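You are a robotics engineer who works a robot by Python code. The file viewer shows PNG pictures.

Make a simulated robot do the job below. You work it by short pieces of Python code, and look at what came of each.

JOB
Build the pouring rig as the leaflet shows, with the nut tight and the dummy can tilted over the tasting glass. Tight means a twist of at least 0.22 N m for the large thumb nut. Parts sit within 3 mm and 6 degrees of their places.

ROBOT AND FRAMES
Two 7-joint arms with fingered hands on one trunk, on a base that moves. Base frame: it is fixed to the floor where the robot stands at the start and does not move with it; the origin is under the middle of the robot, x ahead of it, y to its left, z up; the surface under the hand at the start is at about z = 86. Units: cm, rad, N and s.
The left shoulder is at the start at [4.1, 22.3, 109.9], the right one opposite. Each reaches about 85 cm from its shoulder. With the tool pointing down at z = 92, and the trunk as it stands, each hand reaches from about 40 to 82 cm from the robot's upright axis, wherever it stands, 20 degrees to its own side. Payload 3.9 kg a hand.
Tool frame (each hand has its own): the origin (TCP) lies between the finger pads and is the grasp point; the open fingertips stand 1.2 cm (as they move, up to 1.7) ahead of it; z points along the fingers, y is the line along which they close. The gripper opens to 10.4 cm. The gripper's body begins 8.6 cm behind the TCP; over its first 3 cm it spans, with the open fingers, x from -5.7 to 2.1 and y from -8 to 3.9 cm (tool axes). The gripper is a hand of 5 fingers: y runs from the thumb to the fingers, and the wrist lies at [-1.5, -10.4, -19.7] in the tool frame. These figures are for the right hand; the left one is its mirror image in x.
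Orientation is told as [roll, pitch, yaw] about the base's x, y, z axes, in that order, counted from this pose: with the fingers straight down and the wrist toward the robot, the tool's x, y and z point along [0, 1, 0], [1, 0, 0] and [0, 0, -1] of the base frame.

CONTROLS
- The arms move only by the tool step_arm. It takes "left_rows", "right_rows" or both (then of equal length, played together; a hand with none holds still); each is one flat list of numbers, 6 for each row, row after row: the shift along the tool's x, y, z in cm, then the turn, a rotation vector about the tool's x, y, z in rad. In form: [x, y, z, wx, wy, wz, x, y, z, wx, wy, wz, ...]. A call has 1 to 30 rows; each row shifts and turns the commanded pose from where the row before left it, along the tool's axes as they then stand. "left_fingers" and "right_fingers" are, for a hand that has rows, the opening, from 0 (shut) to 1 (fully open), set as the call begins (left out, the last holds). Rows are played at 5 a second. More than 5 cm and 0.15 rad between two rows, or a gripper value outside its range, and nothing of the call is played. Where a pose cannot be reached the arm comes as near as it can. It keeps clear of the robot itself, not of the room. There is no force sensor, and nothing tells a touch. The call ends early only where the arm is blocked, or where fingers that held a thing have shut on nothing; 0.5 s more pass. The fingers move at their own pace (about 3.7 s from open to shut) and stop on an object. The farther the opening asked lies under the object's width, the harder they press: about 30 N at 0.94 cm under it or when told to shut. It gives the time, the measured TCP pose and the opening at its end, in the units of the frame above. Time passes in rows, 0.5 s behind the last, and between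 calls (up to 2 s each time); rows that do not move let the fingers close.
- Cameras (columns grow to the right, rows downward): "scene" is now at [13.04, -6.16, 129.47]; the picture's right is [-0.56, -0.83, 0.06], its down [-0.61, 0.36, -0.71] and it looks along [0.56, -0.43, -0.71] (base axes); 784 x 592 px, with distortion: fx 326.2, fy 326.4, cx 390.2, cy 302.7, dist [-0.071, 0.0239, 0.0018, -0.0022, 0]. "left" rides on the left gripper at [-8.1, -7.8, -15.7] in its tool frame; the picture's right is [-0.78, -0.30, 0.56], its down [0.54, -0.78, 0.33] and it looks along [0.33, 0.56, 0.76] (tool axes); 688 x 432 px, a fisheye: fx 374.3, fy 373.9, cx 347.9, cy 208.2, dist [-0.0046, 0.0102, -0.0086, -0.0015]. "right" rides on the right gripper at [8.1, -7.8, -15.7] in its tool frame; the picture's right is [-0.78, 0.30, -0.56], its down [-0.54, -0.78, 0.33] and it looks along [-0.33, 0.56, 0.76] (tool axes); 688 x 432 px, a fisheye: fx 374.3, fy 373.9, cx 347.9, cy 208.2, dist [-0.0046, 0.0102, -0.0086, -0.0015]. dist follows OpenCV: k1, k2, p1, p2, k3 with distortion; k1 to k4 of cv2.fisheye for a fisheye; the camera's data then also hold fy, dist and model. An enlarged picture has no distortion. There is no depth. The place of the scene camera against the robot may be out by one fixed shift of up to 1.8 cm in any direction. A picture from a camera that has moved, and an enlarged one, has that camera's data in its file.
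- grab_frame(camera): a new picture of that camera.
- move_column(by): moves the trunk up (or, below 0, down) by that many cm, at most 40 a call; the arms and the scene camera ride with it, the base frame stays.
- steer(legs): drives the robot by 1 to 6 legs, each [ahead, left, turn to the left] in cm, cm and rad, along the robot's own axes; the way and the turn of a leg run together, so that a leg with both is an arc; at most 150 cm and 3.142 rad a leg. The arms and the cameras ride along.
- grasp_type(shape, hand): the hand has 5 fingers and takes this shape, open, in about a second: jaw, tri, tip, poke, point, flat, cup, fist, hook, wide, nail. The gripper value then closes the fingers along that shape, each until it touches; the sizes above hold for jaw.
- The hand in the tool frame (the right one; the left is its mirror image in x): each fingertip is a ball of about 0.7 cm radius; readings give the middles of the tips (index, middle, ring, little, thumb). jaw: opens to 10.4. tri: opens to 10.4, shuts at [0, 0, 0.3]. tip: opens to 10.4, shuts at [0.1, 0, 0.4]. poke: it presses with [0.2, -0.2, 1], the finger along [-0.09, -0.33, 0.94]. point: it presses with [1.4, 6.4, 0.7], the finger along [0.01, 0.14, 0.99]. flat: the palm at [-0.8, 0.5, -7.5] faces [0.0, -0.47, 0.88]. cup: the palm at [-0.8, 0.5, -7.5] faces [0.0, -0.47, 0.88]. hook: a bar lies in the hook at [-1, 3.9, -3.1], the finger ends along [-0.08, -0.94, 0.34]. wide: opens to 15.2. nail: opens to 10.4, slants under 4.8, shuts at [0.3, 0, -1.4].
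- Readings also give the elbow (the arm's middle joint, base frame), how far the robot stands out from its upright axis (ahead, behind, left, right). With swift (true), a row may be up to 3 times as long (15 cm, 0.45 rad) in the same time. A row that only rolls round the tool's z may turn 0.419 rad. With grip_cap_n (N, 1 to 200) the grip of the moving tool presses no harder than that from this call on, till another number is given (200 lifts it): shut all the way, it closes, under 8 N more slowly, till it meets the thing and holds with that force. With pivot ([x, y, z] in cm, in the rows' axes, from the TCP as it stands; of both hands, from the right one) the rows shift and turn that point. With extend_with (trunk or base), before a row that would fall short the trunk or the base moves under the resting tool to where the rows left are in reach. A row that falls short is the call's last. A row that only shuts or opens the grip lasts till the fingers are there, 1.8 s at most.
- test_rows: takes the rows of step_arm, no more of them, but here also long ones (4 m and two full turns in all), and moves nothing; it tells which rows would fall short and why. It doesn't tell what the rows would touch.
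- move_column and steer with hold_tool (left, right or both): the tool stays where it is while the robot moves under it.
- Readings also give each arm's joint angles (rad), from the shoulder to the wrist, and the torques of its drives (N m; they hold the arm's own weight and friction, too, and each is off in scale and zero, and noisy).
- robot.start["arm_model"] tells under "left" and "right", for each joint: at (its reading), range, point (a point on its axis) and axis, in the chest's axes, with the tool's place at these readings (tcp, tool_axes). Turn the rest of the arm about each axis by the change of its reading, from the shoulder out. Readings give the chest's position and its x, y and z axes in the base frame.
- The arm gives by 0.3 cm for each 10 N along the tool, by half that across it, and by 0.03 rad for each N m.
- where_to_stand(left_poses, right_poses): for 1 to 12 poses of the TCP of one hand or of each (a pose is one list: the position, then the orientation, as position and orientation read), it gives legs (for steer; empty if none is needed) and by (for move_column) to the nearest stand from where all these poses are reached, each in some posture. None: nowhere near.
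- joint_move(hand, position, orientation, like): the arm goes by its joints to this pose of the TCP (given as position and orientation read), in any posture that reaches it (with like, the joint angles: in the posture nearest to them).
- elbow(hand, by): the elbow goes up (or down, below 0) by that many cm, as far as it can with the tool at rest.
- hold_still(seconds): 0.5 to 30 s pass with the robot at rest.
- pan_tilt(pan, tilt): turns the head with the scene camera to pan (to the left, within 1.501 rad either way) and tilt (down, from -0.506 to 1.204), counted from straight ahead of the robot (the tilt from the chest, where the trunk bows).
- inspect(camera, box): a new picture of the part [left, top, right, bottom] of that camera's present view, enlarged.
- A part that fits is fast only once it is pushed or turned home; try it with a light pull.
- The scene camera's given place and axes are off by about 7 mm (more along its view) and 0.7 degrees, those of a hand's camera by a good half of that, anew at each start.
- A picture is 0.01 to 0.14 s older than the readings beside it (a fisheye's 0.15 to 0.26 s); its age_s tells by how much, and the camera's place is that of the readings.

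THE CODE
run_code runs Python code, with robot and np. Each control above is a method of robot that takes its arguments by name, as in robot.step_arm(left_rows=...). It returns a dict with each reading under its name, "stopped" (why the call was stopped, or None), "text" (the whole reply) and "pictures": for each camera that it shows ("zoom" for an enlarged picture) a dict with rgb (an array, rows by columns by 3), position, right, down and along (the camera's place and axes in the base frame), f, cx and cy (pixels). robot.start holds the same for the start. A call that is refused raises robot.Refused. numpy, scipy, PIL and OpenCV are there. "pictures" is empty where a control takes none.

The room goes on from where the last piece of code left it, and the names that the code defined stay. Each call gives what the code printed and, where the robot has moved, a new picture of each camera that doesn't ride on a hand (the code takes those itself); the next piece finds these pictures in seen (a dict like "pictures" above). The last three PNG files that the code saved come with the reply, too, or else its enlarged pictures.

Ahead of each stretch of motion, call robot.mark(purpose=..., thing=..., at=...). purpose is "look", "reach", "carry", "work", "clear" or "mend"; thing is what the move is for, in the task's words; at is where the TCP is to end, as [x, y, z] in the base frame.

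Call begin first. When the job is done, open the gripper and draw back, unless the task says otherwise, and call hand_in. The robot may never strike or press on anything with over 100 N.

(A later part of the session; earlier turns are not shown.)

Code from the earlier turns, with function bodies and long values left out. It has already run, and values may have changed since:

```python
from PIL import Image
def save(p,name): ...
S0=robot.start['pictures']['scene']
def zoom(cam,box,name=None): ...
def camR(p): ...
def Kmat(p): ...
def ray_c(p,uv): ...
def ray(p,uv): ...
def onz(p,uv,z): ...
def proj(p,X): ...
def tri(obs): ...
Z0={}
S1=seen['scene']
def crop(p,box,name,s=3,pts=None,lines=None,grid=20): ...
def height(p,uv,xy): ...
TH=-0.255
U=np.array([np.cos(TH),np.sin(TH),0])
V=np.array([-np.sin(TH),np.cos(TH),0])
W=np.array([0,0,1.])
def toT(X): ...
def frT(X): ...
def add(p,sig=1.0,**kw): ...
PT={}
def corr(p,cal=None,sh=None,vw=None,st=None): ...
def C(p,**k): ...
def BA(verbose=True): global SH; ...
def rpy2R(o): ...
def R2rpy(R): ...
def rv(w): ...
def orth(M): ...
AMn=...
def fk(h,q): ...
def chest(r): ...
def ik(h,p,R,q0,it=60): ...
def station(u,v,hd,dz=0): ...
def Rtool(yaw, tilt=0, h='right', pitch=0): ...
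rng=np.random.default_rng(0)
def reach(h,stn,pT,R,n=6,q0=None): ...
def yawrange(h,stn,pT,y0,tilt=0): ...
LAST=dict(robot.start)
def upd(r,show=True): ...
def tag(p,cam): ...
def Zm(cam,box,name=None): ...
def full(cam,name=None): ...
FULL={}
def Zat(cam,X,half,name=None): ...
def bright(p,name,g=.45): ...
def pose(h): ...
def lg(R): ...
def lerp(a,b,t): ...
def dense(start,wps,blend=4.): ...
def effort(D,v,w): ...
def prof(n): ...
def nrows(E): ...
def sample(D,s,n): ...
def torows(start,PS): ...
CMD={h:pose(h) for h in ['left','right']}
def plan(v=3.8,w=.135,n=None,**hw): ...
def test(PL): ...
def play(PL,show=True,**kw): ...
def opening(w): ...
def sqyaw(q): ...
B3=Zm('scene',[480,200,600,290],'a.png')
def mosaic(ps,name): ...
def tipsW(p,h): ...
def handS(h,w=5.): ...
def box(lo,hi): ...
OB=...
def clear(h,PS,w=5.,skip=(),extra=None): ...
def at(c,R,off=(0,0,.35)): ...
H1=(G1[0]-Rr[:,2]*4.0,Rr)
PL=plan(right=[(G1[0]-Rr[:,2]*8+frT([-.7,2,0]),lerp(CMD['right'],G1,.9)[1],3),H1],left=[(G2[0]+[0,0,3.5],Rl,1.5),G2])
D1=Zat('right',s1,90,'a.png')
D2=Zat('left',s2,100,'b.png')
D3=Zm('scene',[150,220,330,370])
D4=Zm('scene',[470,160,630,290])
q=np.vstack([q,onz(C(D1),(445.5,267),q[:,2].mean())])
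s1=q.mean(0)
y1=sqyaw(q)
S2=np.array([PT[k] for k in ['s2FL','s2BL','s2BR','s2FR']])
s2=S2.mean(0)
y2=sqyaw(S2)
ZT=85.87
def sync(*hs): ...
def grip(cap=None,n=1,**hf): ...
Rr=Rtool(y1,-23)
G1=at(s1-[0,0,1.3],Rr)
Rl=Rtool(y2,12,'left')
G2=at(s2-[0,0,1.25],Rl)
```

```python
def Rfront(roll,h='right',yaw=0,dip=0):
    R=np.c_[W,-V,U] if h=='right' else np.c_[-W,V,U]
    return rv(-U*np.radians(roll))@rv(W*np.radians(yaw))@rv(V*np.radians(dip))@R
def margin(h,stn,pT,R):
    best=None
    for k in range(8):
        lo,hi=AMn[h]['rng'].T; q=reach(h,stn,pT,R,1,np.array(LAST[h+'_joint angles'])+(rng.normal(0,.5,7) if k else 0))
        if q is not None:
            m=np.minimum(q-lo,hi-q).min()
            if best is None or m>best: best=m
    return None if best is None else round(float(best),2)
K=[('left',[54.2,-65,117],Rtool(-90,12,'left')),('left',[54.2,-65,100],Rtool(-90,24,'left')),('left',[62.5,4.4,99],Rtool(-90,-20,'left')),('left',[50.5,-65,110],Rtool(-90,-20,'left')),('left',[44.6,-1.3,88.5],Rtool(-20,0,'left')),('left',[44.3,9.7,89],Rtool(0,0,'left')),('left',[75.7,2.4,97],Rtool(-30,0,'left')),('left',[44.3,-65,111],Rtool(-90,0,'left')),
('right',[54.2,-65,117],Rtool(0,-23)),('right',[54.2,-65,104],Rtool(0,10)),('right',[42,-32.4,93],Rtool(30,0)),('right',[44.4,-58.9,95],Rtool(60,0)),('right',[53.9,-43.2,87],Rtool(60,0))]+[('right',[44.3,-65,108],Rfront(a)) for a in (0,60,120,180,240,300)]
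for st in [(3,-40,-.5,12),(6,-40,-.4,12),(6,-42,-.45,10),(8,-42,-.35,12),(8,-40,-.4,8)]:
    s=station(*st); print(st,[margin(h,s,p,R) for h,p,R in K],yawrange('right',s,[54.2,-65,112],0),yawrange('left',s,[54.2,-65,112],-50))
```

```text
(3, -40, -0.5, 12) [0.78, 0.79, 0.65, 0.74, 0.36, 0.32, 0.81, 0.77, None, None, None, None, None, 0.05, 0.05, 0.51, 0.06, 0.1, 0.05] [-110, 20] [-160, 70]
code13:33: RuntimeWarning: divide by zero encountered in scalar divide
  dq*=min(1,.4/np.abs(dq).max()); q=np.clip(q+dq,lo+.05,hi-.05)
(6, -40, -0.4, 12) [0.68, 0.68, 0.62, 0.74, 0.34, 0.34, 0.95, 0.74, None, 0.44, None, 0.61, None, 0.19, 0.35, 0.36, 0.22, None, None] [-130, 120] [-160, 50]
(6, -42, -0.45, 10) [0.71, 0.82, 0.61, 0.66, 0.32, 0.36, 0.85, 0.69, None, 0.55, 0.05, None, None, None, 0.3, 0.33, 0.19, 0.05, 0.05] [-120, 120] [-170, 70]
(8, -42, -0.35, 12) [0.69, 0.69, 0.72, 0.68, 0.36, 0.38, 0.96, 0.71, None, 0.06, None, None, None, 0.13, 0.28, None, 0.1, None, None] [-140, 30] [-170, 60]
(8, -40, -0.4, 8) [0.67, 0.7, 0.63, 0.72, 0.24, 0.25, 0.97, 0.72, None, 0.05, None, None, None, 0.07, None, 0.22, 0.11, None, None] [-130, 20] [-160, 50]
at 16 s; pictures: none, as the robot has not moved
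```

```python
def pk1(a,p,q):
    p=p-a*(a@p);q=q-a*(a@q); return np.arctan2(a@np.cross(p,q),p@q)
def euler3(a1,a2,a3,R):
    p=a3;q=R@a3; c=a1@a2; al=(c*(a2@p)-a1@q)/(c*c-1); be=(c*(a1@q)-a2@p)/(c*c-1); n=np.cross(a1,a2); g=(1-al*al-be*be-2*al*be*c)/(n@n)
    out=[]
    for s in (1,-1):
        z=al*a1+be*a2+s*np.sqrt(max(g,0))*n; t2=pk1(a2,p,z);t1=pk1(a1,z,q); M=(rv(a1*t1)@rv(a2*t2)).T@R; out.append([t1,t2,pk1(a3,a2,M@a2)])
    return np.array(out)
wrap=lambda x:(x+np.pi)%(2*np.pi)-np.pi
for h,m in AMn.items():
    m['q4']=np.linspace(.16,2.513,200); m['w4']=np.array([m['pt'][3]+rv(m['ax'][3]*(x-m['at'][3]))@(m['pt'][5]-m['pt'][3]) for x in m['q4']]); m['d4']=np.linalg.norm(m['w4']-m['pt'][1],axis=1)
SW=np.radians(np.arange(10,171,10))
def aik(h,stn,pT,R,sw=SW):
    cp,cR=stn; m=AMn[h]; p=cR.T@(frT(pT)-cp); D=cR.T@R@m['R'].T; w=p+D@(m['pt'][5]-m['tcp']); S=m['pt'][1]; d=np.linalg.norm(w-S)
    if not m['d4'][-1]<d<m['d4'][0]: return []
    q4=np.interp(d,m['d4'][::-1],m['q4'][::-1]); R4=rv(m['ax'][3]*(q4-m['at'][3])); w0=m['pt'][3]+R4@(m['pt'][5]-m['pt'][3])
    def fr(a,b): a=a/np.linalg.norm(a); b=b-a*(a@b); b/=np.linalg.norm(b); return np.c_[a,b,np.cross(a,b)]
    F0=fr(w0-S,m['pt'][3]-S); F1=fr(w-S,-cR[2]); lo,hi=m['rng'].T; out=[]
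    for s in sw:
        Rs=F1@rv([s*(1 if h=='left' else -1),0,0])@F0.T; el=toT(cp+cR@(S+Rs@(m['pt'][3]-S)))
        for a in wrap(euler3(*m['ax'][:3],Rs)+m['at'][:3]):
            for b in wrap(euler3(*m['ax'][4:],(Rs@R4).T@D)+m['at'][4:]):
                q=np.r_[a,q4,b]; mg=np.minimum(q-lo,hi-q).min()
                if mg>0: out.append((mg,np.degrees(s),q,el))
    return out
def summ(h,stn,pT,R):
    o=aik(h,stn,pT,R); res={}
    for mg,s,q,el in o:
        if mg>.08: res.setdefault(('N' if q[1]<np.pi/2 else 'F')+('-' if q[5]<0 else '+'),[]).append(int(round(s)))
    return {k:(min(v),max(v)) for k,v in res.items()}
print([ (int(s),q.round(2)) for mg,s,q,el in aik('right',chest(LAST),toT(pose('right')[0]),pose('right')[1]) if 115<s<145])
s=station(6,-41,-.42,11)
for h,p,R in K: print(h,p,summ(h,s,p,R))
for y in range(-140,170,20): print(y,'R',summ('right',s,[54.2,-65,112],Rtool(y)),'L',summ('left',s,[54.2,-65,112],Rtool(y-60,0,'left')))
```

```text
[(119, array([ 2.18,  0.91, -2.41,  1.47,  1.2 , -0.72,  0.55])), (119, array([ 2.18,  0.91, -2.41,  1.47, -1.94,  0.72, -2.59])), (119, array([-0.97,  2.23,  0.73,  1.47,  1.2 , -0.72,  0.55])), (119, array([-0.97,  2.23,  0.73,  1.47, -1.94,  0.72, -2.59])), (130, array([-0.86,  2.32,  0.52,  1.47,  1.28, -0.61,  0.61])), (130, array([-0.86,  2.32,  0.52,  1.47, -1.86,  0.61, -2.53])), (140, array([-0.8 ,  2.43,  0.34,  1.47,  1.36, -0.49,  0.67])), (140, array([-0.8 ,  2.43,  0.34,  1.47, -1.79,  0.49, -2.47]))]
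left [54.2, -65, 117] {'N-': (20, 120), 'N+': (100, 140)}
left [54.2, -65, 100] {'N-': (10, 120), 'N+': (10, 140)}
left [62.5, 4.4, 99] {'N-': (40, 170), 'N+': (40, 170), 'F-': (60, 170), 'F+': (60, 170)}
left [50.5, -65, 110] {'N-': (20, 150), 'N+': (20, 150)}
left [44.6, -1.3, 88.5] {'N-': (20, 80), 'N+': (20, 80), 'F-': (100, 140), 'F+': (140, 170)}
left [44.3, 9.7, 89] {'N-': (10, 70), 'N+': (10, 70), 'F-': (100, 170), 'F+': (140, 170)}
left [75.7, 2.4, 97] {'N-': (10, 110), 'N+': (10, 110), 'F-': (110, 170), 'F+': (110, 170)}
left [44.3, -65, 111] {'N-': (30, 140), 'N+': (60, 150)}
right [54.2, -65, 117] {'N-': (70, 160), 'N+': (70, 160)}
right [54.2, -65, 104] {'N-': (10, 140), 'N+': (20, 140)}
right [42, -32.4, 93] {'N-': (20, 120), 'N+': (40, 120)}
right [44.4, -58.9, 95] {'N-': (20, 130), 'N+': (20, 130)}
right [53.9, -43.2, 87] {'N-': (10, 130), 'N+': (10, 140)}
right [44.3, -65, 108] {'N-': (10, 50), 'N+': (10, 50)}
right [44.3, -65, 108] {'N-': (10, 90), 'N+': (10, 90)}
right [44.3, -65, 108] {'N-': (10, 120), 'N+': (10, 120)}
right [44.3, -65, 108] {'N-': (10, 110), 'N+': (10, 110), 'F-': (130, 130), 'F+': (130, 130)}
right [44.3, -65, 108] {}
right [44.3, -65, 108] {}
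-140 R {} L {}
-120 R {'N-': (150, 150), 'N+': (150, 150)} L {}
-100 R {'N-': (130, 160), 'N+': (130, 160)} L {'N-': (70, 120), 'N+': (70, 140)}
-80 R {'N-': (110, 160), 'N+': (110, 160)} L {'N-': (40, 120), 'N+': (40, 140)}
-60 R {'N-': (100, 160), 'N+': (100, 160)} L {'N-': (30, 120), 'N+': (30, 140)}
-40 R {'N-': (80, 160), 'N+': (80, 160)} L {'N-': (20, 130), 'N+': (20, 140)}
-20 R {'N-': (60, 150), 'N+': (60, 150)} L {'N-': (20, 140), 'N+': (140, 150)}
0 R {'N-': (40, 150), 'N+': (40, 150)} L {'N-': (30, 150), 'N+': (30, 150)}
20 R {'N-': (30, 140), 'N+': (50, 130)} L {'N-': (40, 150), 'N+': (40, 150)}
40 R {'N-': (20, 130), 'N+': (20, 140)} L {'N-': (70, 160), 'N+': (70, 160)}
60 R {'N-': (30, 120), 'N+': (30, 140)} L {'N-': (90, 160), 'N+': (90, 160)}
80 R {'N-': (40, 120), 'N+': (40, 140)} L {'N-': (100, 160), 'N+': (100, 160)}
100 R {'N-': (60, 120), 'N+': (60, 140)} L {'N-': (120, 150), 'N+': (120, 150)}
120 R {'N-': (100, 120), 'N+': (100, 140)} L {'N-': (140, 140), 'N+': (140, 140)}
140 R {} L {}
160 R {} L {}
at 16 s; pictures: none, as the robot has not moved
```

```python
robot.mark(purpose='carry',thing='orange sleeves',at=frT([54.2,-65,100]).tolist())
r=upd(robot.move_column(by=11)); print(r['text']); sync()
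F1=Zat('right',pose('right')[0]-[0,0,.6],100,'a.png');F2=Zat('left',pose('left')[0]-[0,0,.6],100,'b.png')
F3=Zm('scene',[690,125,784,215],'c.png')
```

```text
left T [ 46.352  22.107 100.3  ] rpy [-0.216, 0.001, -0.347] w 2.6 q [1.056, 0.668, -0.934, 1.854, 1.0, -1.304, 0.702]
right T [ 71.273 -26.871 100.01 ] rpy [-0.403, 0.0, 0.121] w 2.55 q [-1.03, 2.409, 0.522, 1.335, 1.377, -0.562, 0.559]
t: 17.9
left_position: [50.43, 9.7, 100.3]
left_orientation: [-0.216, 0.001, -0.347]
left_grip_width: 2.6
left_shape: tri
left_fingertips: [[-0.99, 1.81, 0.38], [0.87, 1.73, 0.22], [2.56, -0.41, -6.6], [3.68, -0.64, -7.05], [-0.04, -2.18, 0.39]]
left_joint angles: [1.056, 0.668, -0.934, 1.854, 1.0, -1.304, 0.702]
left_joint torques: [15.17, 3.63, 7.33, 1.29, -0.1, 0.89, -0.04]
left_elbow: [24.95, 41.18, 109.27]
right_position: [62.19, -43.98, 100.01]
right_orientation: [-0.403, 0.0, 0.121]
right_grip_width: 2.55
right_shape: tri
right_fingertips: [[0.93, 1.79, 0.46], [-0.85, 1.82, 0.37], [-2.5, -0.42, -6.56], [-3.68, -0.44, -6.96], [0.0, -2.28, 0.3]]
right_joint angles: [-1.03, 2.409, 0.522, 1.335, 1.377, -0.562, 0.559]
right_joint torques: [17.86, 3.79, 5.07, -3.79, -0.37, 0.33, 0.05]
right_elbow: [23.78, -43.39, 132.5]
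trunk travel left (down, up): [-32.9, 6.3]
robot x, y, heading: [-0.29, -0.02, -0.001]
stands out: [67.8, 34.8, 49.1, 51.2]
chest position: [-2.29, -0.11, 121.51]
chest axes: [[0.9998, 0.0, -0.0175], [0.0, 1.0, 0.0007], [0.0175, -0.0007, 0.9998]]
head pan, tilt: [-0.199, 0.702]
at 18 s; pictures: scene, a.png, b.png, c.png
```

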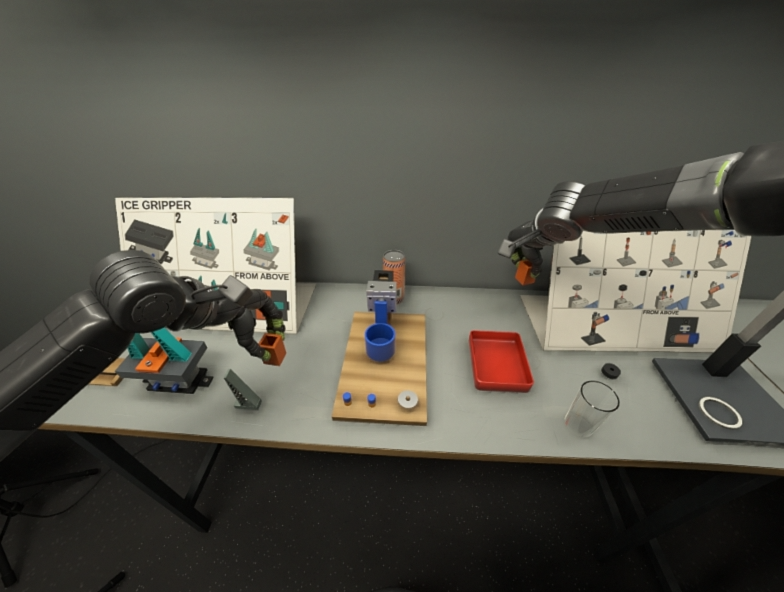

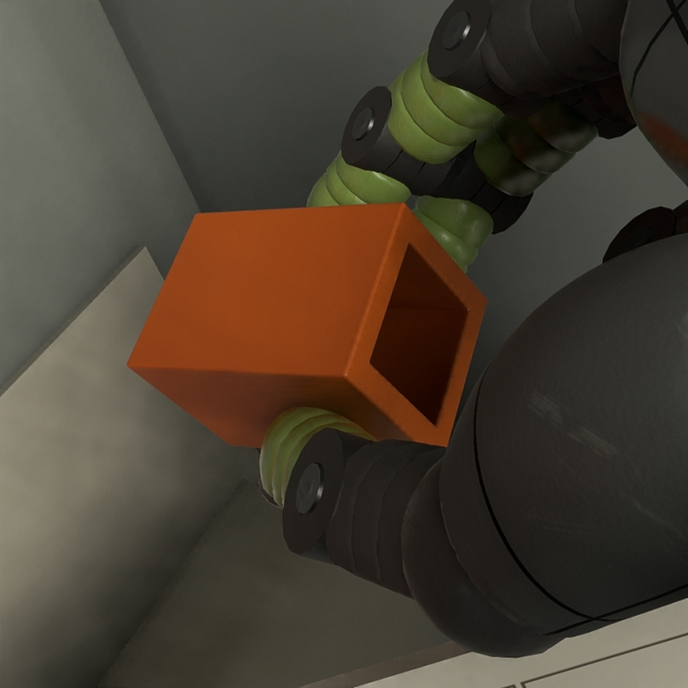

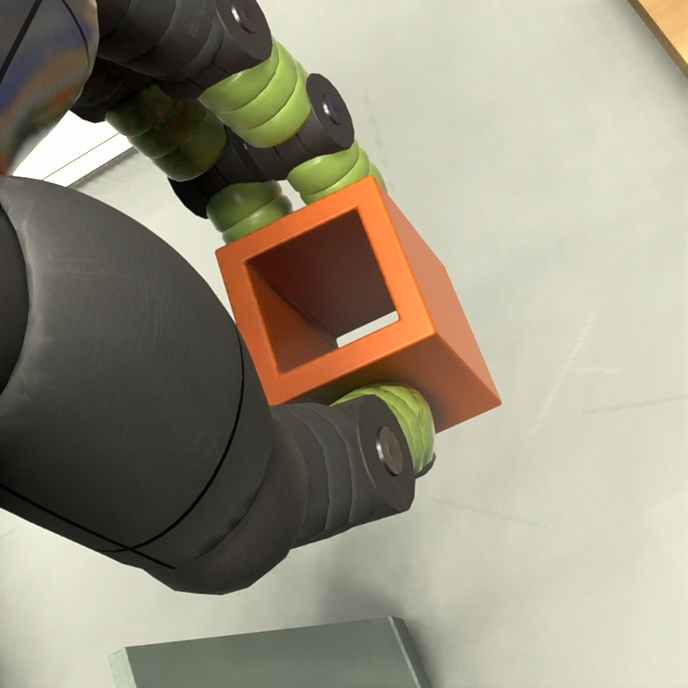

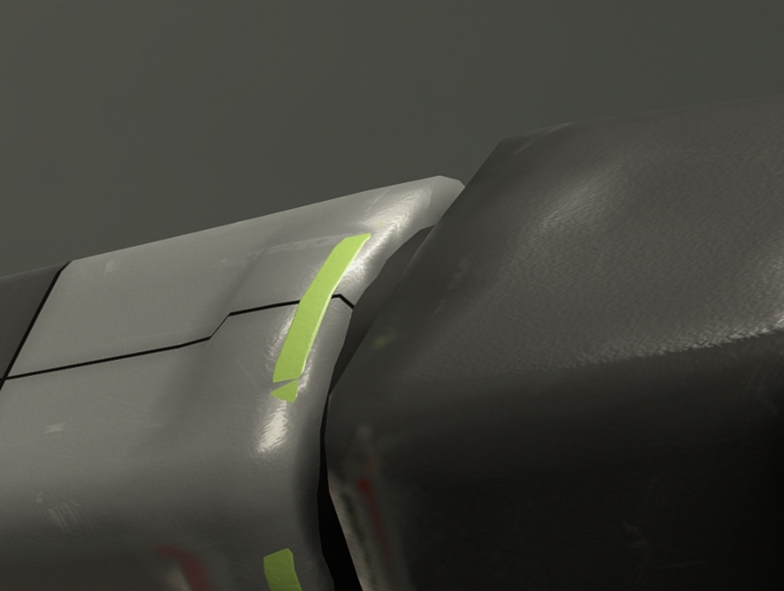

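```python
F4=Zm('scene',[315,340,450,442]);F5=Zm('scene',[320,240,450,338]);F6=Zm('scene',[550,300,784,460])
cp0,cR0=chest(LAST)
STAT=(8.5,-41,-.42); s=station(*STAT)
OB.update(post=box([53.2,-66,96],[55.2,-64,110.7]),stud=box([53.9,-65.3,110],[54.5,-64.7,113]),foot=box([52.7,-66.5,86],[55.7,-63.5,96.8]),plate=box([39.5,-72.7,85],[57.6,-54.3,87.1]),glass=box([39,-35.4,85],[45,-29.4,95.1]),act=box([53,1.3,86],[68.2,7.5,100.5]),can=box([73,-.3,86],[78.4,5.1,99.4]),matte=box([42,-102,86],[58,-85,101]))
for p,R in [([54.2,-65,117],Rtool(90,-23)),([54.2,-65,109],Rtool(90,-23)),([54.2,-65,104.5],Rtool(90,0)),([54.2,-65,104.5],Rtool(90,15)),([46,-79,122],Rtool(90,-23)),([46,-79,122],Rtool(60,-23)),([54.2,-65,117],Rtool(0,-23)),([54.2,-65,104.5],Rtool(0,20))]: print(p,summ('right',s,p,R))
def toNow(pT,R):
    Q=rv([0,0,-(TH+STAT[2])]); return Q@(frT(pT)-frT([STAT[0],STAT[1],0]))+[-.29,-.02,0],Q@R
CR=toNow([46,-79,121],Rtool(75,-23)); CL=toNow([55,-50,118],Rtool(-90,12,'left'))
print(CR[0],R2rpy(CR[1]),CL[0],R2rpy(CL[1]))
now=chest(LAST)
sols=[o for o in aik('right',now,toT(CR[0]),CR[1]) if o[2][5]<0]
for o in sols: print(round(o[0],2),round(o[1]),o[2],o[3])
X,e=tri([(C(Z0['s1_base']),(562,159)),(C(S0),(679,189))]); print(toT(X),e)
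print(toT(onz(C(Z0['s1_base']),[(597,342),(680,370),(702,357)],ZT)))
```

```text
[54.2, -65, 117] {'N-': (30, 120), 'N+': (30, 140)}
[54.2, -65, 109] {'N-': (20, 120), 'N+': (20, 140)}
[54.2, -65, 104.5] {'N-': (40, 120), 'N+': (40, 140)}
[54.2, -65, 104.5] {'N-': (60, 120), 'N+': (60, 140)}
[46, -79, 122] {'N-': (40, 110), 'N+': (40, 120), 'F-': (100, 110), 'F+': (100, 120)}
[46, -79, 122] {'N-': (30, 120), 'N+': (30, 120), 'F-': (90, 120), 'F+': (90, 130)}
[54.2, -65, 117] {'N-': (70, 160), 'N+': (70, 160)}
[54.2, -65, 104.5] {'N-': (10, 130), 'N+': (10, 130)}
[ 49.446 -19.426 121.   ] [-0.401  0.     1.729] [ 45.838  10.723 118.   ] [-0.209  0.    -1.151]
0.09 30 [ 1.281  0.532 -0.339  1.56   1.525 -1.921 -0.988] [ 38.156 -29.561 114.725]
0.21 40 [ 1.339  0.639 -0.499  1.56   1.644 -1.794 -0.989] [ 37.543 -32.556 116.636]
0.34 50 [ 1.424  0.737 -0.682  1.56   1.761 -1.668 -1.006] [ 36.721 -35.159 118.991]
0.46 60 [ 1.541  0.821 -0.894  1.56   1.879 -1.544 -1.038] [ 35.716 -37.29  121.72 ]
0.58 70 [ 1.694  0.883 -1.137  1.56   2.003 -1.426 -1.084] [ 34.56  -38.885 124.739]
0.69 80 [ 1.875  0.918 -1.408  1.56   2.135 -1.314 -1.146] [ 33.286 -39.896 127.956]
0.58 90 [ 2.07   0.92  -1.692  1.56   2.278 -1.212 -1.225] [ 31.933 -40.291 131.275]
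0.08 90 [-1.072  2.221  1.45   1.56   2.278 -1.212 -1.225] [ 31.933 -40.291 131.275]
0.43 100 [ 2.255  0.89  -1.966  1.56   2.437 -1.122 -1.323] [ 30.544 -40.059 134.593]
0.26 100 [-0.887  2.251  1.176  1.56   2.437 -1.122 -1.323] [ 30.544 -40.059 134.593]
0.25 110 [ 2.412  0.832 -2.214  1.56   2.611 -1.048 -1.44 ] [ 29.159 -39.207 137.81 ]
0.25 110 [-0.73   2.31   0.928  1.56   2.611 -1.048 -1.44 ] [ 29.159 -39.207 137.81 ]
0.06 120 [ 2.534  0.751 -2.43   1.56   2.801 -0.994 -1.575] [ 27.821 -37.76  140.829]
0.06 120 [-0.607  2.391  0.711  1.56   2.801 -0.994 -1.575] [ 27.821 -37.76  140.829]
[ 54.263 -84.57  102.056] [0.025 0.025]
[[ 51.885 -87.613  85.87 ]
 [ 43.191 -87.45   85.87 ]
 [ 42.702 -91.008  85.87 ]]
at 18 s; pictures: 087_zoom.png, 088_zoom.png, 089_zoom.png
```

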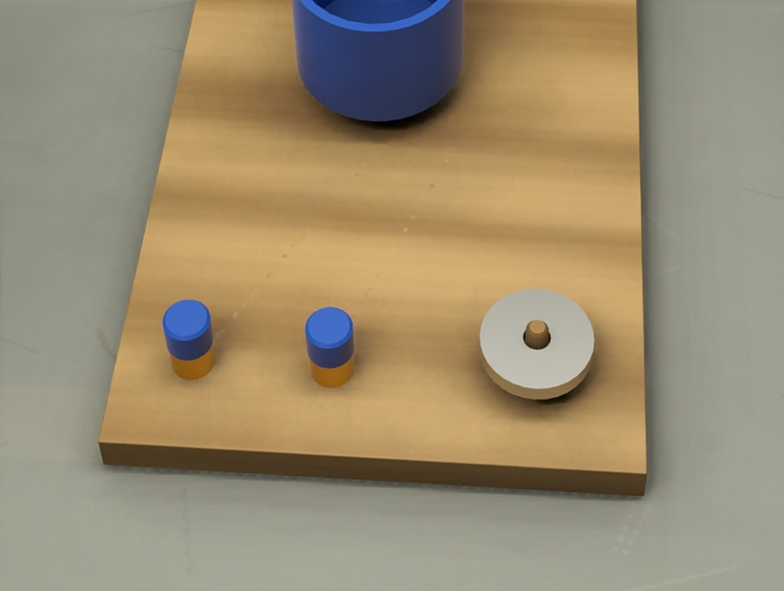

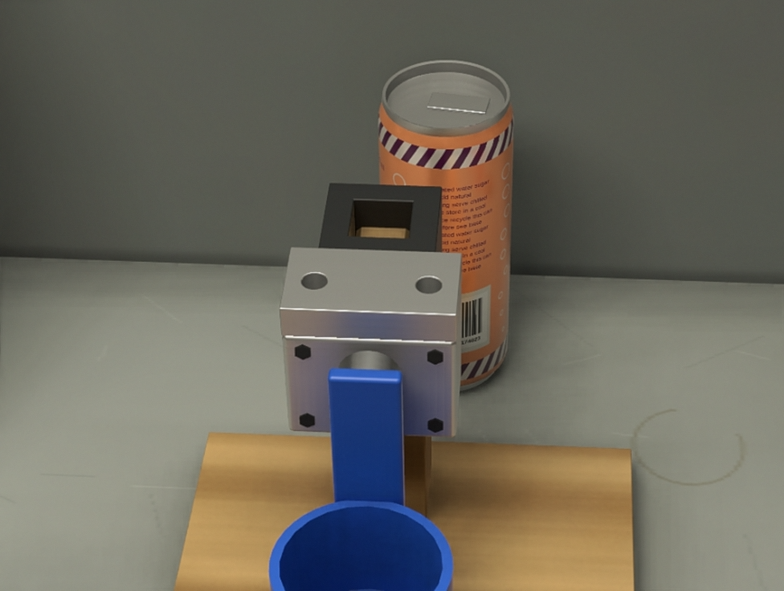

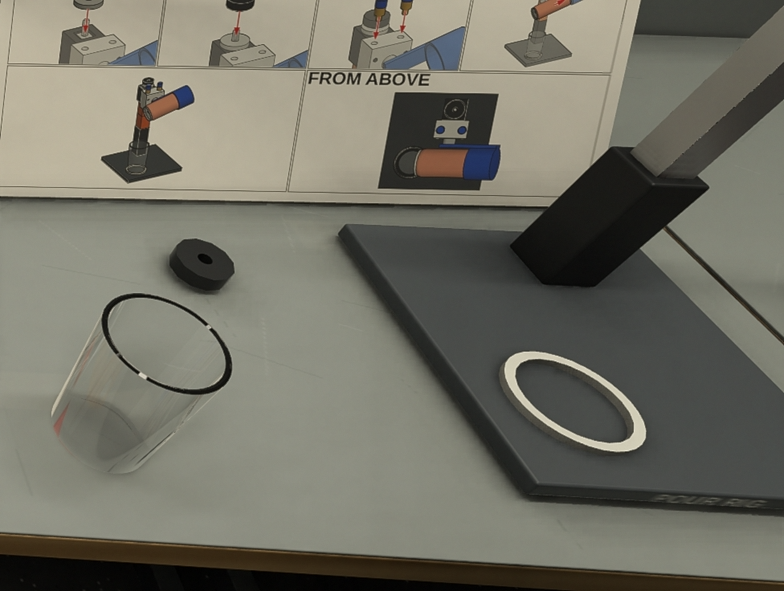

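```python
add(F4,bFL=(98.5,442),bFR=(647,473),bFRb=(643.5,495),wpeg=(538,326.5),f1=(187,319),f2=(329,326))
add(F5,bBL=(208,433),bBR=(631.5,449),aHL=(314.5,281),aHR=(428.5,285),aBL=(289.5,248),aBR=(461,253.5),aFL=(280,309),aFR=(458,315),kBL=(329.5,183.5),kBR=(442,187),can=(446,93))
add(F6,nut=(205,259),glass=(167,344),ring=(575,398),ftFL=(541,284),ftBL=(510.5,247))
OB['matte']=box([40,-95,86],[55,-84,102.3])
def jpath(h,q0,q1,n=21):
    cp,cR=chest(LAST); out=[];els=[]
    for t in np.linspace(0,1,n):
        p,R,P,A=fk(h,np.array(q0)*(1-t)+np.array(q1)*t); out.append((cp+cR@p,cR@R)); els.append(cp+cR@P[3])
    return out,np.array(els)
M=(frT([57,-20,116]),Rtool(45,-23))
sm=[o for o in aik('right',now,toT(M[0]),M[1]) if o[2][5]<0 and o[2][1]>1.57]
for o in sm: print(round(o[0],2),round(o[1]),o[2])
qN=[o for o in sols if o[2][1]<1.57 and abs(o[1]-70)<1][0][2]
for q0 in (LAST['right_joint angles'],max(sm,key=lambda o:o[0])[2]):
    PS,els=jpath('right',q0,qN); clear('right',PS,3)
    for (p,R),e in list(zip(PS,els))[::2]: print(toT(p),R2rpy(R),toT(e))
PL=plan(right=[(CMD['right'][0]+frT([-1,3,5]),CMD['right'][1]),M],left=[(CMD['left'][0]+[0,0,6],CMD['left'][1]),CL]); clear('right',PL['right'],3); test(PL);
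```

```text
0.15 90 [-1.001  1.971  1.319  1.889  1.382 -1.166  0.107]
0.45 100 [-0.705  2.03   0.94   1.889  1.467 -1.022  0.131]
0.44 110 [-0.504  2.125  0.655  1.889  1.555 -0.875  0.142]
0.32 120 [-0.381  2.241  0.444  1.889  1.656 -0.729  0.135]
0.2 130 [-0.309  2.368  0.281  1.889  1.778 -0.584  0.1  ]
0.06 140 [-0.271  2.501  0.147  1.889  1.949 -0.444  0.014]
right clear {'leaflet': (-1.29, 1, [-4.3, 2.2, -3.9])}
[ 71.081 -26.704 100.333] [-0.405 -0.002  0.119] [ 34.326 -35.842 132.581]
[ 69.275 -38.862 107.774] [-0.479 -0.019 -0.017] [ 29.163 -41.055 135.468]
[ 64.722 -47.889 111.009] [-0.46  -0.008 -0.122] [ 23.817 -45.658 135.502]
[ 59.938 -52.672 110.292] [-0.371  0.027 -0.156] [ 19.421 -49.263 133.006]
[ 56.777 -52.785 107.287] [-0.24   0.061 -0.095] [ 16.866 -51.565 128.775]
[ 55.869 -48.589 104.251] [-0.099  0.057  0.067] [ 16.63  -52.394 123.93 ]
[ 56.621 -41.122 103.101] [ 0.003 -0.002  0.31 ] [ 18.685 -51.74  119.693]
[ 57.721 -31.814 104.77 ] [ 0.02  -0.096  0.616] [ 22.505 -49.75  117.152]
[ 57.832 -22.149 109.046] [-0.07  -0.169  0.975] [ 27.175 -46.703 117.057]
[ 56.17  -13.374 114.888] [-0.236 -0.15   1.364] [ 31.568 -42.955 119.673]
[ 52.74   -6.324 121.005] [-0.401  0.     1.729] [ 34.562 -38.884 124.743]
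right clear {}
[ 56.989 -20.002 116.005] [-0.401 -0.     0.53 ] [ 25.465 -45.888 132.771]
[ 56.614 -27.51  117.325] [-0.4    0.003  0.445] [ 21.639 -48.675 131.794]
[ 55.439 -32.878 117.033] [-0.352 -0.005  0.404] [ 18.747 -50.76  129.342]
[ 54.336 -35.577 115.491] [-0.276 -0.025  0.418] [ 17.217 -51.99  125.943]
[ 53.847 -35.474 113.5  ] [-0.196 -0.06   0.492] [ 17.262 -52.28  122.258]
[ 54.047 -32.84  111.957] [-0.136 -0.11   0.62 ] [ 18.848 -51.628 118.989]
[ 54.616 -28.271 111.536] [-0.117 -0.165  0.798] [ 21.696 -50.108 116.773]
[ 55.056 -22.556 112.499] [-0.148 -0.203  1.018] [ 25.323 -47.867 116.099]
[ 54.945 -16.529 114.682] [-0.224 -0.199  1.263] [ 29.112 -45.102 117.236]
[ 54.124 -10.929 117.665] [-0.318 -0.133  1.51 ] [ 32.398 -42.035 120.196]
[ 52.74   -6.324 121.005] [-0.401  0.     1.729] [ 34.562 -38.884 124.743]
right clear {'leaflet': (2.08, 0, [-4.1, -0.2, -4.3])}
9 every row is in reach
left fingertips at the last pose, as now bent (base frame): [[45.6, 8.7, 117.8], [47.3, 9.4, 117.5], [49.1, 12.7, 124.0], [50.2, 13.4, 124.2], [44.8, 12.7, 117.7]]
right fingertips at the last pose, as now bent (base frame): [[51.1, -32.2, 115.6], [51.9, -33.7, 116.3], [49.4, -33.7, 123.3], [49.8, -34.6, 124.2], [48.1, -34.9, 116.0]]
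at 18 s; pictures: scene
```

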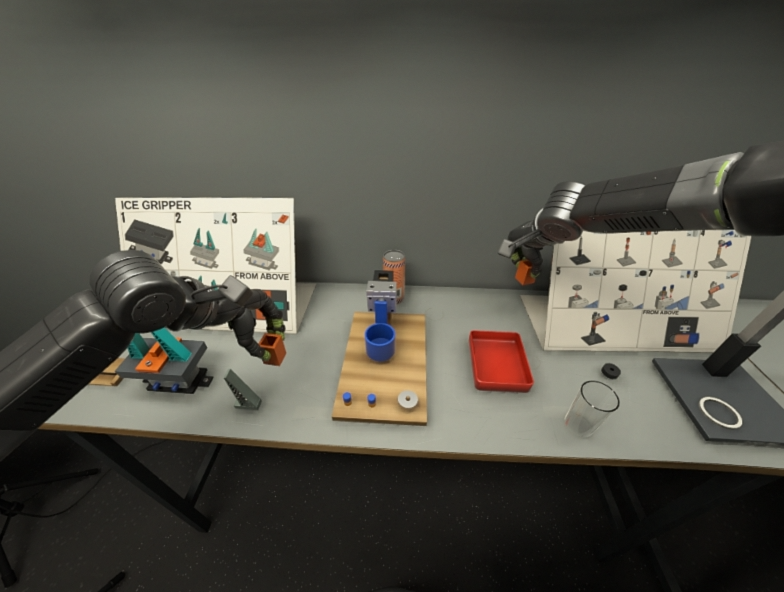

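```python
play(PL)
PS,els=jpath('right',LAST['right_joint angles'],qN); clear('right',PS,3); print(min(p[2] for p,R in PS),max(toT(p)[0] for p,R in PS))
assert min(p[2] for p,R in PS)>106 and max(toT(p)[0] for p,R in PS)<60
r=upd(robot.joint_move(hand='right',position=CR[0].tolist(),orientation=R2rpy(CR[1]).tolist(),like=qN.tolist())); print(r['text']); sync()
full('right');full('left');Image.fromarray(np.vstack([FULL['right']['rgb'],FULL['left']['rgb']])).save('c.png'); GR=FULL['right'];GL=FULL['left']
```

```text
right T [ 57.021 -19.931 116.21 ] err [0.021 0.069 0.21 ] [-0.003 -0.001 -0.   ] w 2.53 q [-0.443, 2.182, 0.567, 1.885, 1.602, -0.824, 0.145] chest z 121.53
left T [ 41.603  21.933 118.09 ] err [-0.049 -0.006  0.09 ] [ 0.004 -0.     0.003] w 2.6 q [1.398, 0.564, -0.742, 1.566, 1.696, -1.686, -0.082] chest z 121.53
right clear {}
112.28157788036728 56.875065695382816
Traceback (most recent call last):
  File "code31", line 5, in <module>
    r=upd(robot.joint_move(hand='right',position=CR[0].tolist(),orientation=R2rpy(CR[1]).tolist(),like=qN.tolist())); print(r['text']); sync()
          ~~~~~~~~~~~~~~~~^^^^^^^^^^^^^^^^^^^^^^^^^^^^^^^^^^^^^^^^^^^^^^^^^^^^^^^^^^^^^^^^^^^^^^^^^^^^^^^^^^^^^^^^^
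Refused: it found no way there; nothing moved
at 20 s; pictures: scene
```

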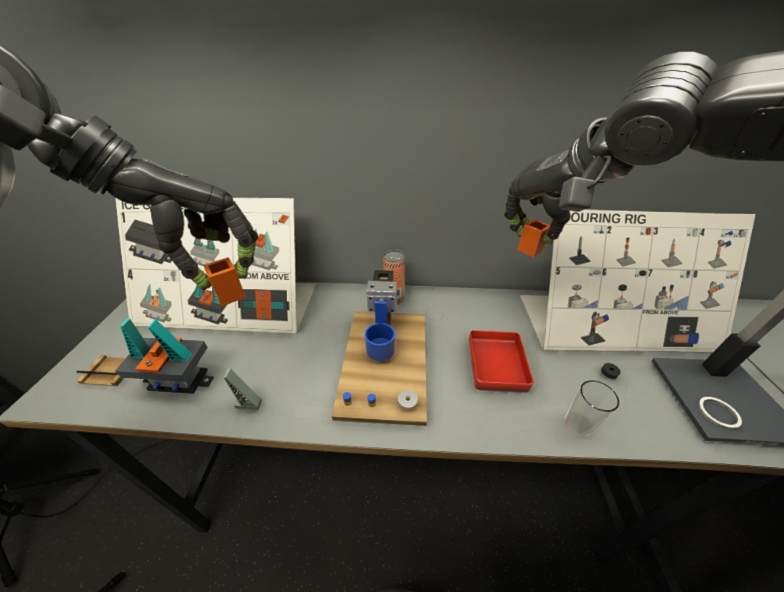

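```python
sync()
H1=Zm('scene',[645,222,760,280],'a.png');H2=Zm('scene',[545,205,765,355],'b.png');H3=Zm('scene',[570,305,625,348]);H4=Zm('scene',[655,310,710,350]);H5=Zm('scene',[690,272,748,312]); mosaic([H3,H4],'c.png')
q0=np.array(LAST['right_joint angles']); now=chest(LAST); p0=pose('right')[0]
def devi(PS):
    P=np.array([p for p,R in PS]); a,b=P[0],P[-1]; t=np.clip((P-a)@(b-a)/((b-a)@(b-a)),0,1); d=np.linalg.norm(P-a-t[:,None]*(b-a),axis=1).max()
    up=PS[0][1].T@W; tl=max(np.degrees(np.arccos(np.clip((R@up)[2],-1,1))) for p,R in PS)
    return round(d,1),round(min(a[2],b[2])-P[:,2].min(),1),round(tl),round(np.linalg.norm(np.diff(P,axis=0),axis=1).sum())
for tp in ([49.4,-19.4,121],[47,-28,121],[44,-35,120],[40,-30,120],[40,-40,120]):
  for yw in (1.2,1.73):
    R=rpy2R([-.401,0,yw]); print(tp,yw,[(round(o[1]),)+tuple(map(float,devi(jpath('right',q0,o[2])[0]))) for o in aik('right',now,toT(tp),R,np.radians([40,55,70,85])) if o[2][5]<0 and o[2][1]<1.57])
```

```text
[49.4, -19.4, 121] 1.2 [(40, 16.2, 4.6, 16.0, 51.0), (55, 15.4, 3.8, 18.0, 49.0), (70, 15.2, 3.4, 20.0, 48.0), (85, 15.0, 3.5, 24.0, 48.0)]
[49.4, -19.4, 121] 1.73 [(40, 17.2, 4.5, 17.0, 54.0), (55, 16.6, 4.2, 18.0, 52.0), (70, 16.4, 4.3, 20.0, 51.0), (85, 16.3, 5.0, 23.0, 52.0)]
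[47, -28, 121] 1.2 [(40, 16.3, 1.6, 11.0, 40.0), (55, 15.8, 1.2, 12.0, 39.0), (70, 16.1, 1.4, 15.0, 40.0), (85, 16.7, 2.6, 20.0, 43.0)]
[47, -28, 121] 1.73 [(40, 18.0, 2.2, 13.0, 45.0), (55, 17.7, 2.2, 14.0, 44.0), (70, 17.9, 2.9, 15.0, 45.0), (85, 18.2, 4.5, 19.0, 47.0)]
[44, -35, 120] 1.2 [(40, 13.2, 0.0, 7.0, 32.0), (55, 12.8, 0.0, 7.0, 31.0), (70, 14.3, 0.3, 10.0, 35.0), (85, 16.2, 3.2, 18.0, 42.0)]
[44, -35, 120] 1.73 [(40, 15.6, 0.7, 10.0, 38.0), (55, 15.6, 1.0, 10.0, 38.0), (70, 16.6, 2.3, 12.0, 41.0), (85, 17.8, 4.9, 17.0, 45.0)]
[40, -30, 120] 1.2 [(40, 13.0, 0.0, 9.0, 30.0), (55, 12.6, 0.0, 8.0, 30.0), (70, 14.3, 0.0, 10.0, 33.0), (85, 16.9, 2.1, 19.0, 41.0)]
[40, -30, 120] 1.73 [(40, 14.6, 0.4, 11.0, 34.0), (55, 14.6, 0.3, 10.0, 34.0), (70, 16.0, 1.1, 11.0, 37.0), (85, 17.8, 3.5, 17.0, 43.0)]
[40, -40, 120] 1.2 [(40, 7.2, 0.0, 4.0, 26.0), (55, 6.7, 0.0, 4.0, 25.0), (70, 11.1, 0.0, 8.0, 36.0)]
[40, -40, 120] 1.73 [(40, 10.1, 0.0, 8.0, 33.0), (55, 10.3, 0.0, 9.0, 33.0), (70, 12.5, 1.4, 10.0, 39.0), (85, 14.4, 5.5, 17.0, 47.0)]
at 20 s; pictures: a.png, b.png, c.png
```

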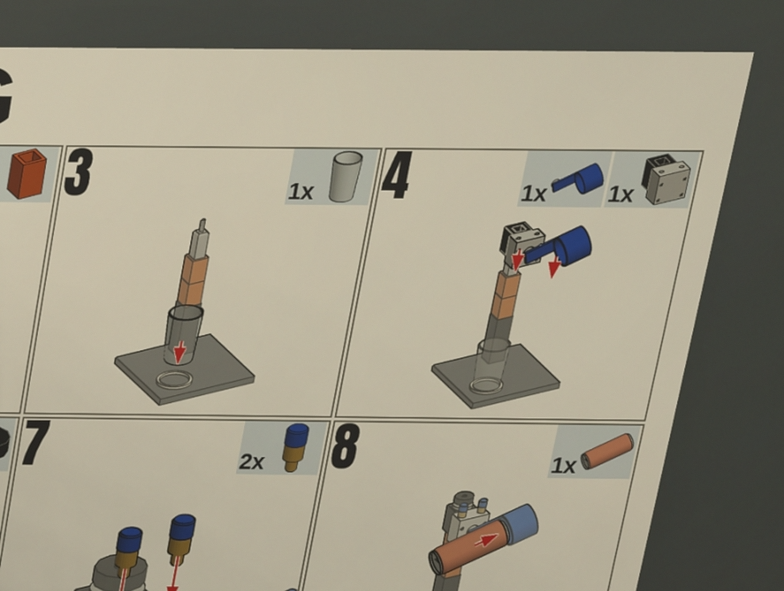

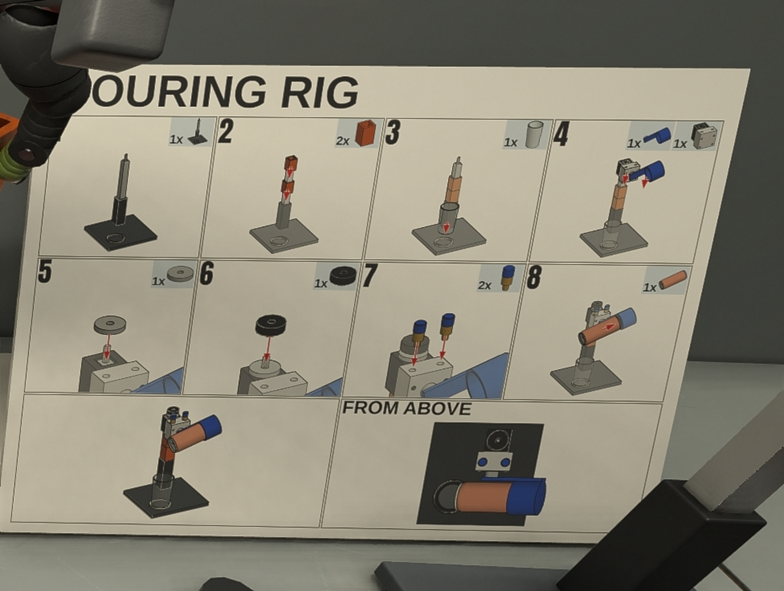

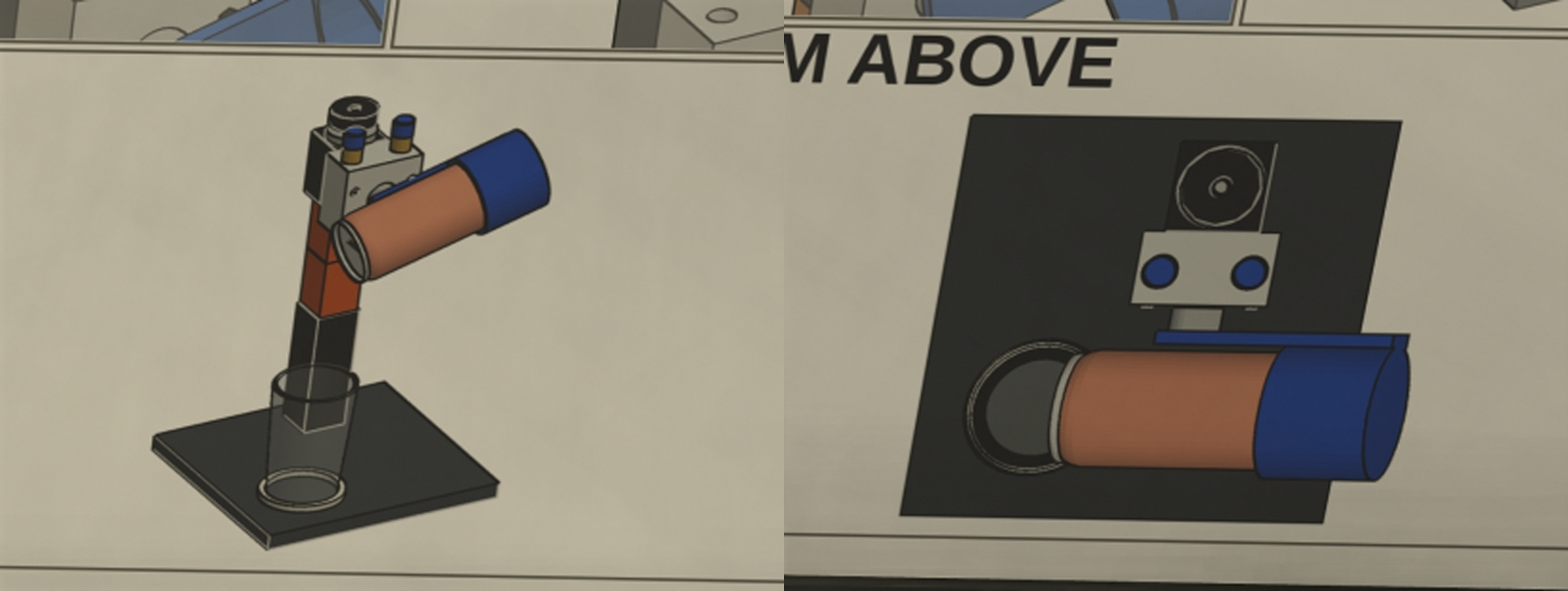

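```python
print(toT(onz(C(S1),[(408,167),(440,150),(455,168),(492,178),(455,200),(445,228),(437,241)],ZT)))
for tp,yw,sw in (([46,-31,121],1.4,55),([44,-35,120],1.2,55),([40,-40,120],1.2,55)):
    R=rpy2R([-.401,0,yw]); qn=[o[2] for o in aik('right',now,toT(tp),R,np.radians([sw])) if o[2][5]<0 and o[2][1]<1.57][0]
    try:
        r=upd(robot.joint_move(hand='right',position=tp,orientation=[-.401,0,yw],like=qn.tolist())); print(r['text']); break
    except robot.Refused as e: print(tp,e)
sync()
```

```text
[[  59.07  -132.074   85.87 ]
 [  57.69  -165.552   85.87 ]
 [  43.668 -145.522   85.87 ]
 [  27.873 -145.435   85.87 ]
 [  33.2   -113.452   85.87 ]
 [  29.299  -92.377   85.87 ]
 [  28.609  -84.078   85.87 ]]
left T [ 41.588  21.909 118.1  ] rpy [-0.207, 0.003, -1.146] w 2.55 q [1.403, 0.564, -0.742, 1.564, 1.698, -1.688, -0.079]
right T [ 52.322 -18.356 121.   ] rpy [-0.397, 0.001, 1.398] w 2.53 q [1.37, 1.072, -0.637, 1.702, 1.787, -1.606, -0.864]
t: 25.2
left_position: [45.77, 10.71, 118.1]
left_orientation: [-0.207, 0.003, -1.146]
left_grip_width: 2.55
left_shape: tri
left_fingertips: [[-0.99, 1.81, 0.38], [0.89, 1.93, 0.43], [2.56, -0.41, -6.6], [3.68, -0.64, -7.05], [-0.04, -2.18, 0.39]]
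left_joint angles: [1.403, 0.564, -0.742, 1.564, 1.698, -1.688, -0.079]
left_joint torques: [16.4, 1.9, 6.51, -0.04, 0.46, 0.94, -0.1]
left_elbow: [29.74, 38.23, 117.48]
right_position: [46.0, -30.96, 121.0]
right_orientation: [-0.397, 0.001, 1.398]
right_grip_width: 2.53
right_shape: tri
right_fingertips: [[0.93, 1.79, 0.46], [-0.85, 1.82, 0.37], [-2.5, -0.42, -6.56], [-3.68, -0.44, -6.96], [-0.02, -2.27, 0.25]]
right_joint angles: [1.37, 1.072, -0.637, 1.702, 1.787, -1.606, -0.864]
right_joint torques: [12.83, 2.25, 5.55, 0.57, 0.22, 0.89, 0.06]
right_elbow: [18.31, -50.41, 119.28]
trunk travel left (down, up): [-32.9, 6.3]
robot x, y, heading: [-0.29, -0.02, -0.001]
stands out: [53.8, 35.0, 46.6, 58.2]
chest position: [-2.23, -0.1, 121.45]
chest axes: [[0.9998, 0.0, -0.0176], [0.0, 1.0, 0.0009], [0.0176, -0.0009, 0.9998]]
head pan, tilt: [-0.201, 0.702]
at 25 s; pictures: scene
```

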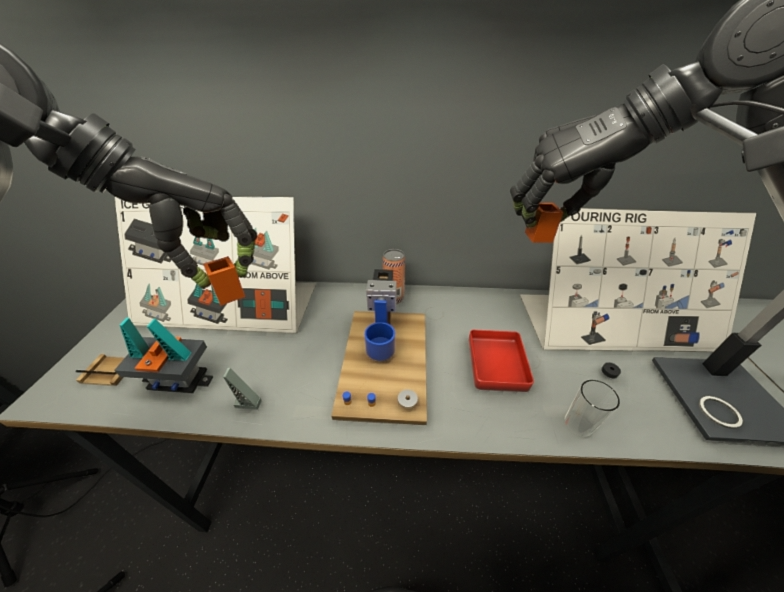

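```python
I1=Zat('right',PT['aFR'],100);I2=Zat('left',PT['f2'],100); IR=FULL['right'];IL=FULL['left']
x,y,hd=LAST['robot x, y, heading']; th=TH+STAT[2]-hd; d=rv([0,0,-hd])@(frT([STAT[0],STAT[1],0])-[x,y,0])
Vm=np.array([[np.sin(th),-(1-np.cos(th))],[1-np.cos(th),np.sin(th)]])/th; al=np.linalg.solve(Vm,d[:2]); print(al,th)
r=upd(robot.steer(legs=[[float(al[0]),float(al[1]),float(th)]])); STN=1; print(r['text']); sync()
print(toT(r['robot x, y, heading'][:2]+[0]))
mosaic([I1,I2],'a.png')
full('right');full('left');Image.fromarray(np.vstack([FULL['right']['rgb'],FULL['left']['rgb']])).save('c.png'); GR=FULL['right'];GL=FULL['left']
```

```text
[ 12.37  -40.807] -0.674
left T [ 54.352 -51.712 117.93 ] rpy [-0.207, 0.004, -1.838] w 2.49 q [1.403, 0.562, -0.742, 1.564, 1.696, -1.688, -0.079]
right T [ 36.889 -89.54  120.94 ] rpy [-0.397, -0.002, 0.707] w 2.4 q [1.372, 1.07, -0.637, 1.7, 1.787, -1.607, -0.864]
t: 28.5
left_position: [39.55, -63.75, 117.93]
left_orientation: [-0.207, 0.004, -1.838]
left_grip_width: 2.49
left_shape: tri
left_fingertips: [[-0.99, 1.81, 0.38], [1.03, 1.79, 0.36], [2.56, -0.41, -6.6], [3.68, -0.64, -7.05], [-0.04, -2.18, 0.39]]
left_joint angles: [1.403, 0.562, -0.742, 1.564, 1.696, -1.688, -0.079]
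left_joint torques: [16.55, 2.57, 6.76, 0.25, 0.52, 0.9, -0.03]
left_elbow: [45.19, -31.93, 117.59]
right_position: [13.11, -95.95, 120.94]
right_orientation: [-0.397, -0.002, 0.707]
right_grip_width: 2.4
right_shape: tri
right_fingertips: [[0.93, 1.79, 0.46], [-0.85, 1.82, 0.37], [-2.5, -0.42, -6.56], [-3.68, -0.44, -6.96], [0.05, -2.19, 0.28]]
right_joint angles: [1.372, 1.07, -0.637, 1.7, 1.787, -1.607, -0.864]
right_joint torques: [12.97, 2.27, 5.69, 0.85, 0.33, 0.92, 0.11]
right_elbow: [-20.64, -93.05, 119.45]
trunk travel left (down, up): [-32.8, 6.4]
robot x, y, heading: [-2.06, -42.39, -0.693]
stands out: [53.9, 34.9, 46.5, 58.3]
chest position: [-4.27, -41.25, 121.28]
chest axes: [[0.7702, -0.6376, -0.0179], [0.6377, 0.7703, 0.0017], [0.0127, -0.0127, 0.9998]]
head pan, tilt: [-0.201, 0.702]
[  8.699 -41.539   0.   ]
at 29 s; pictures: scene, a.png, c.png
```

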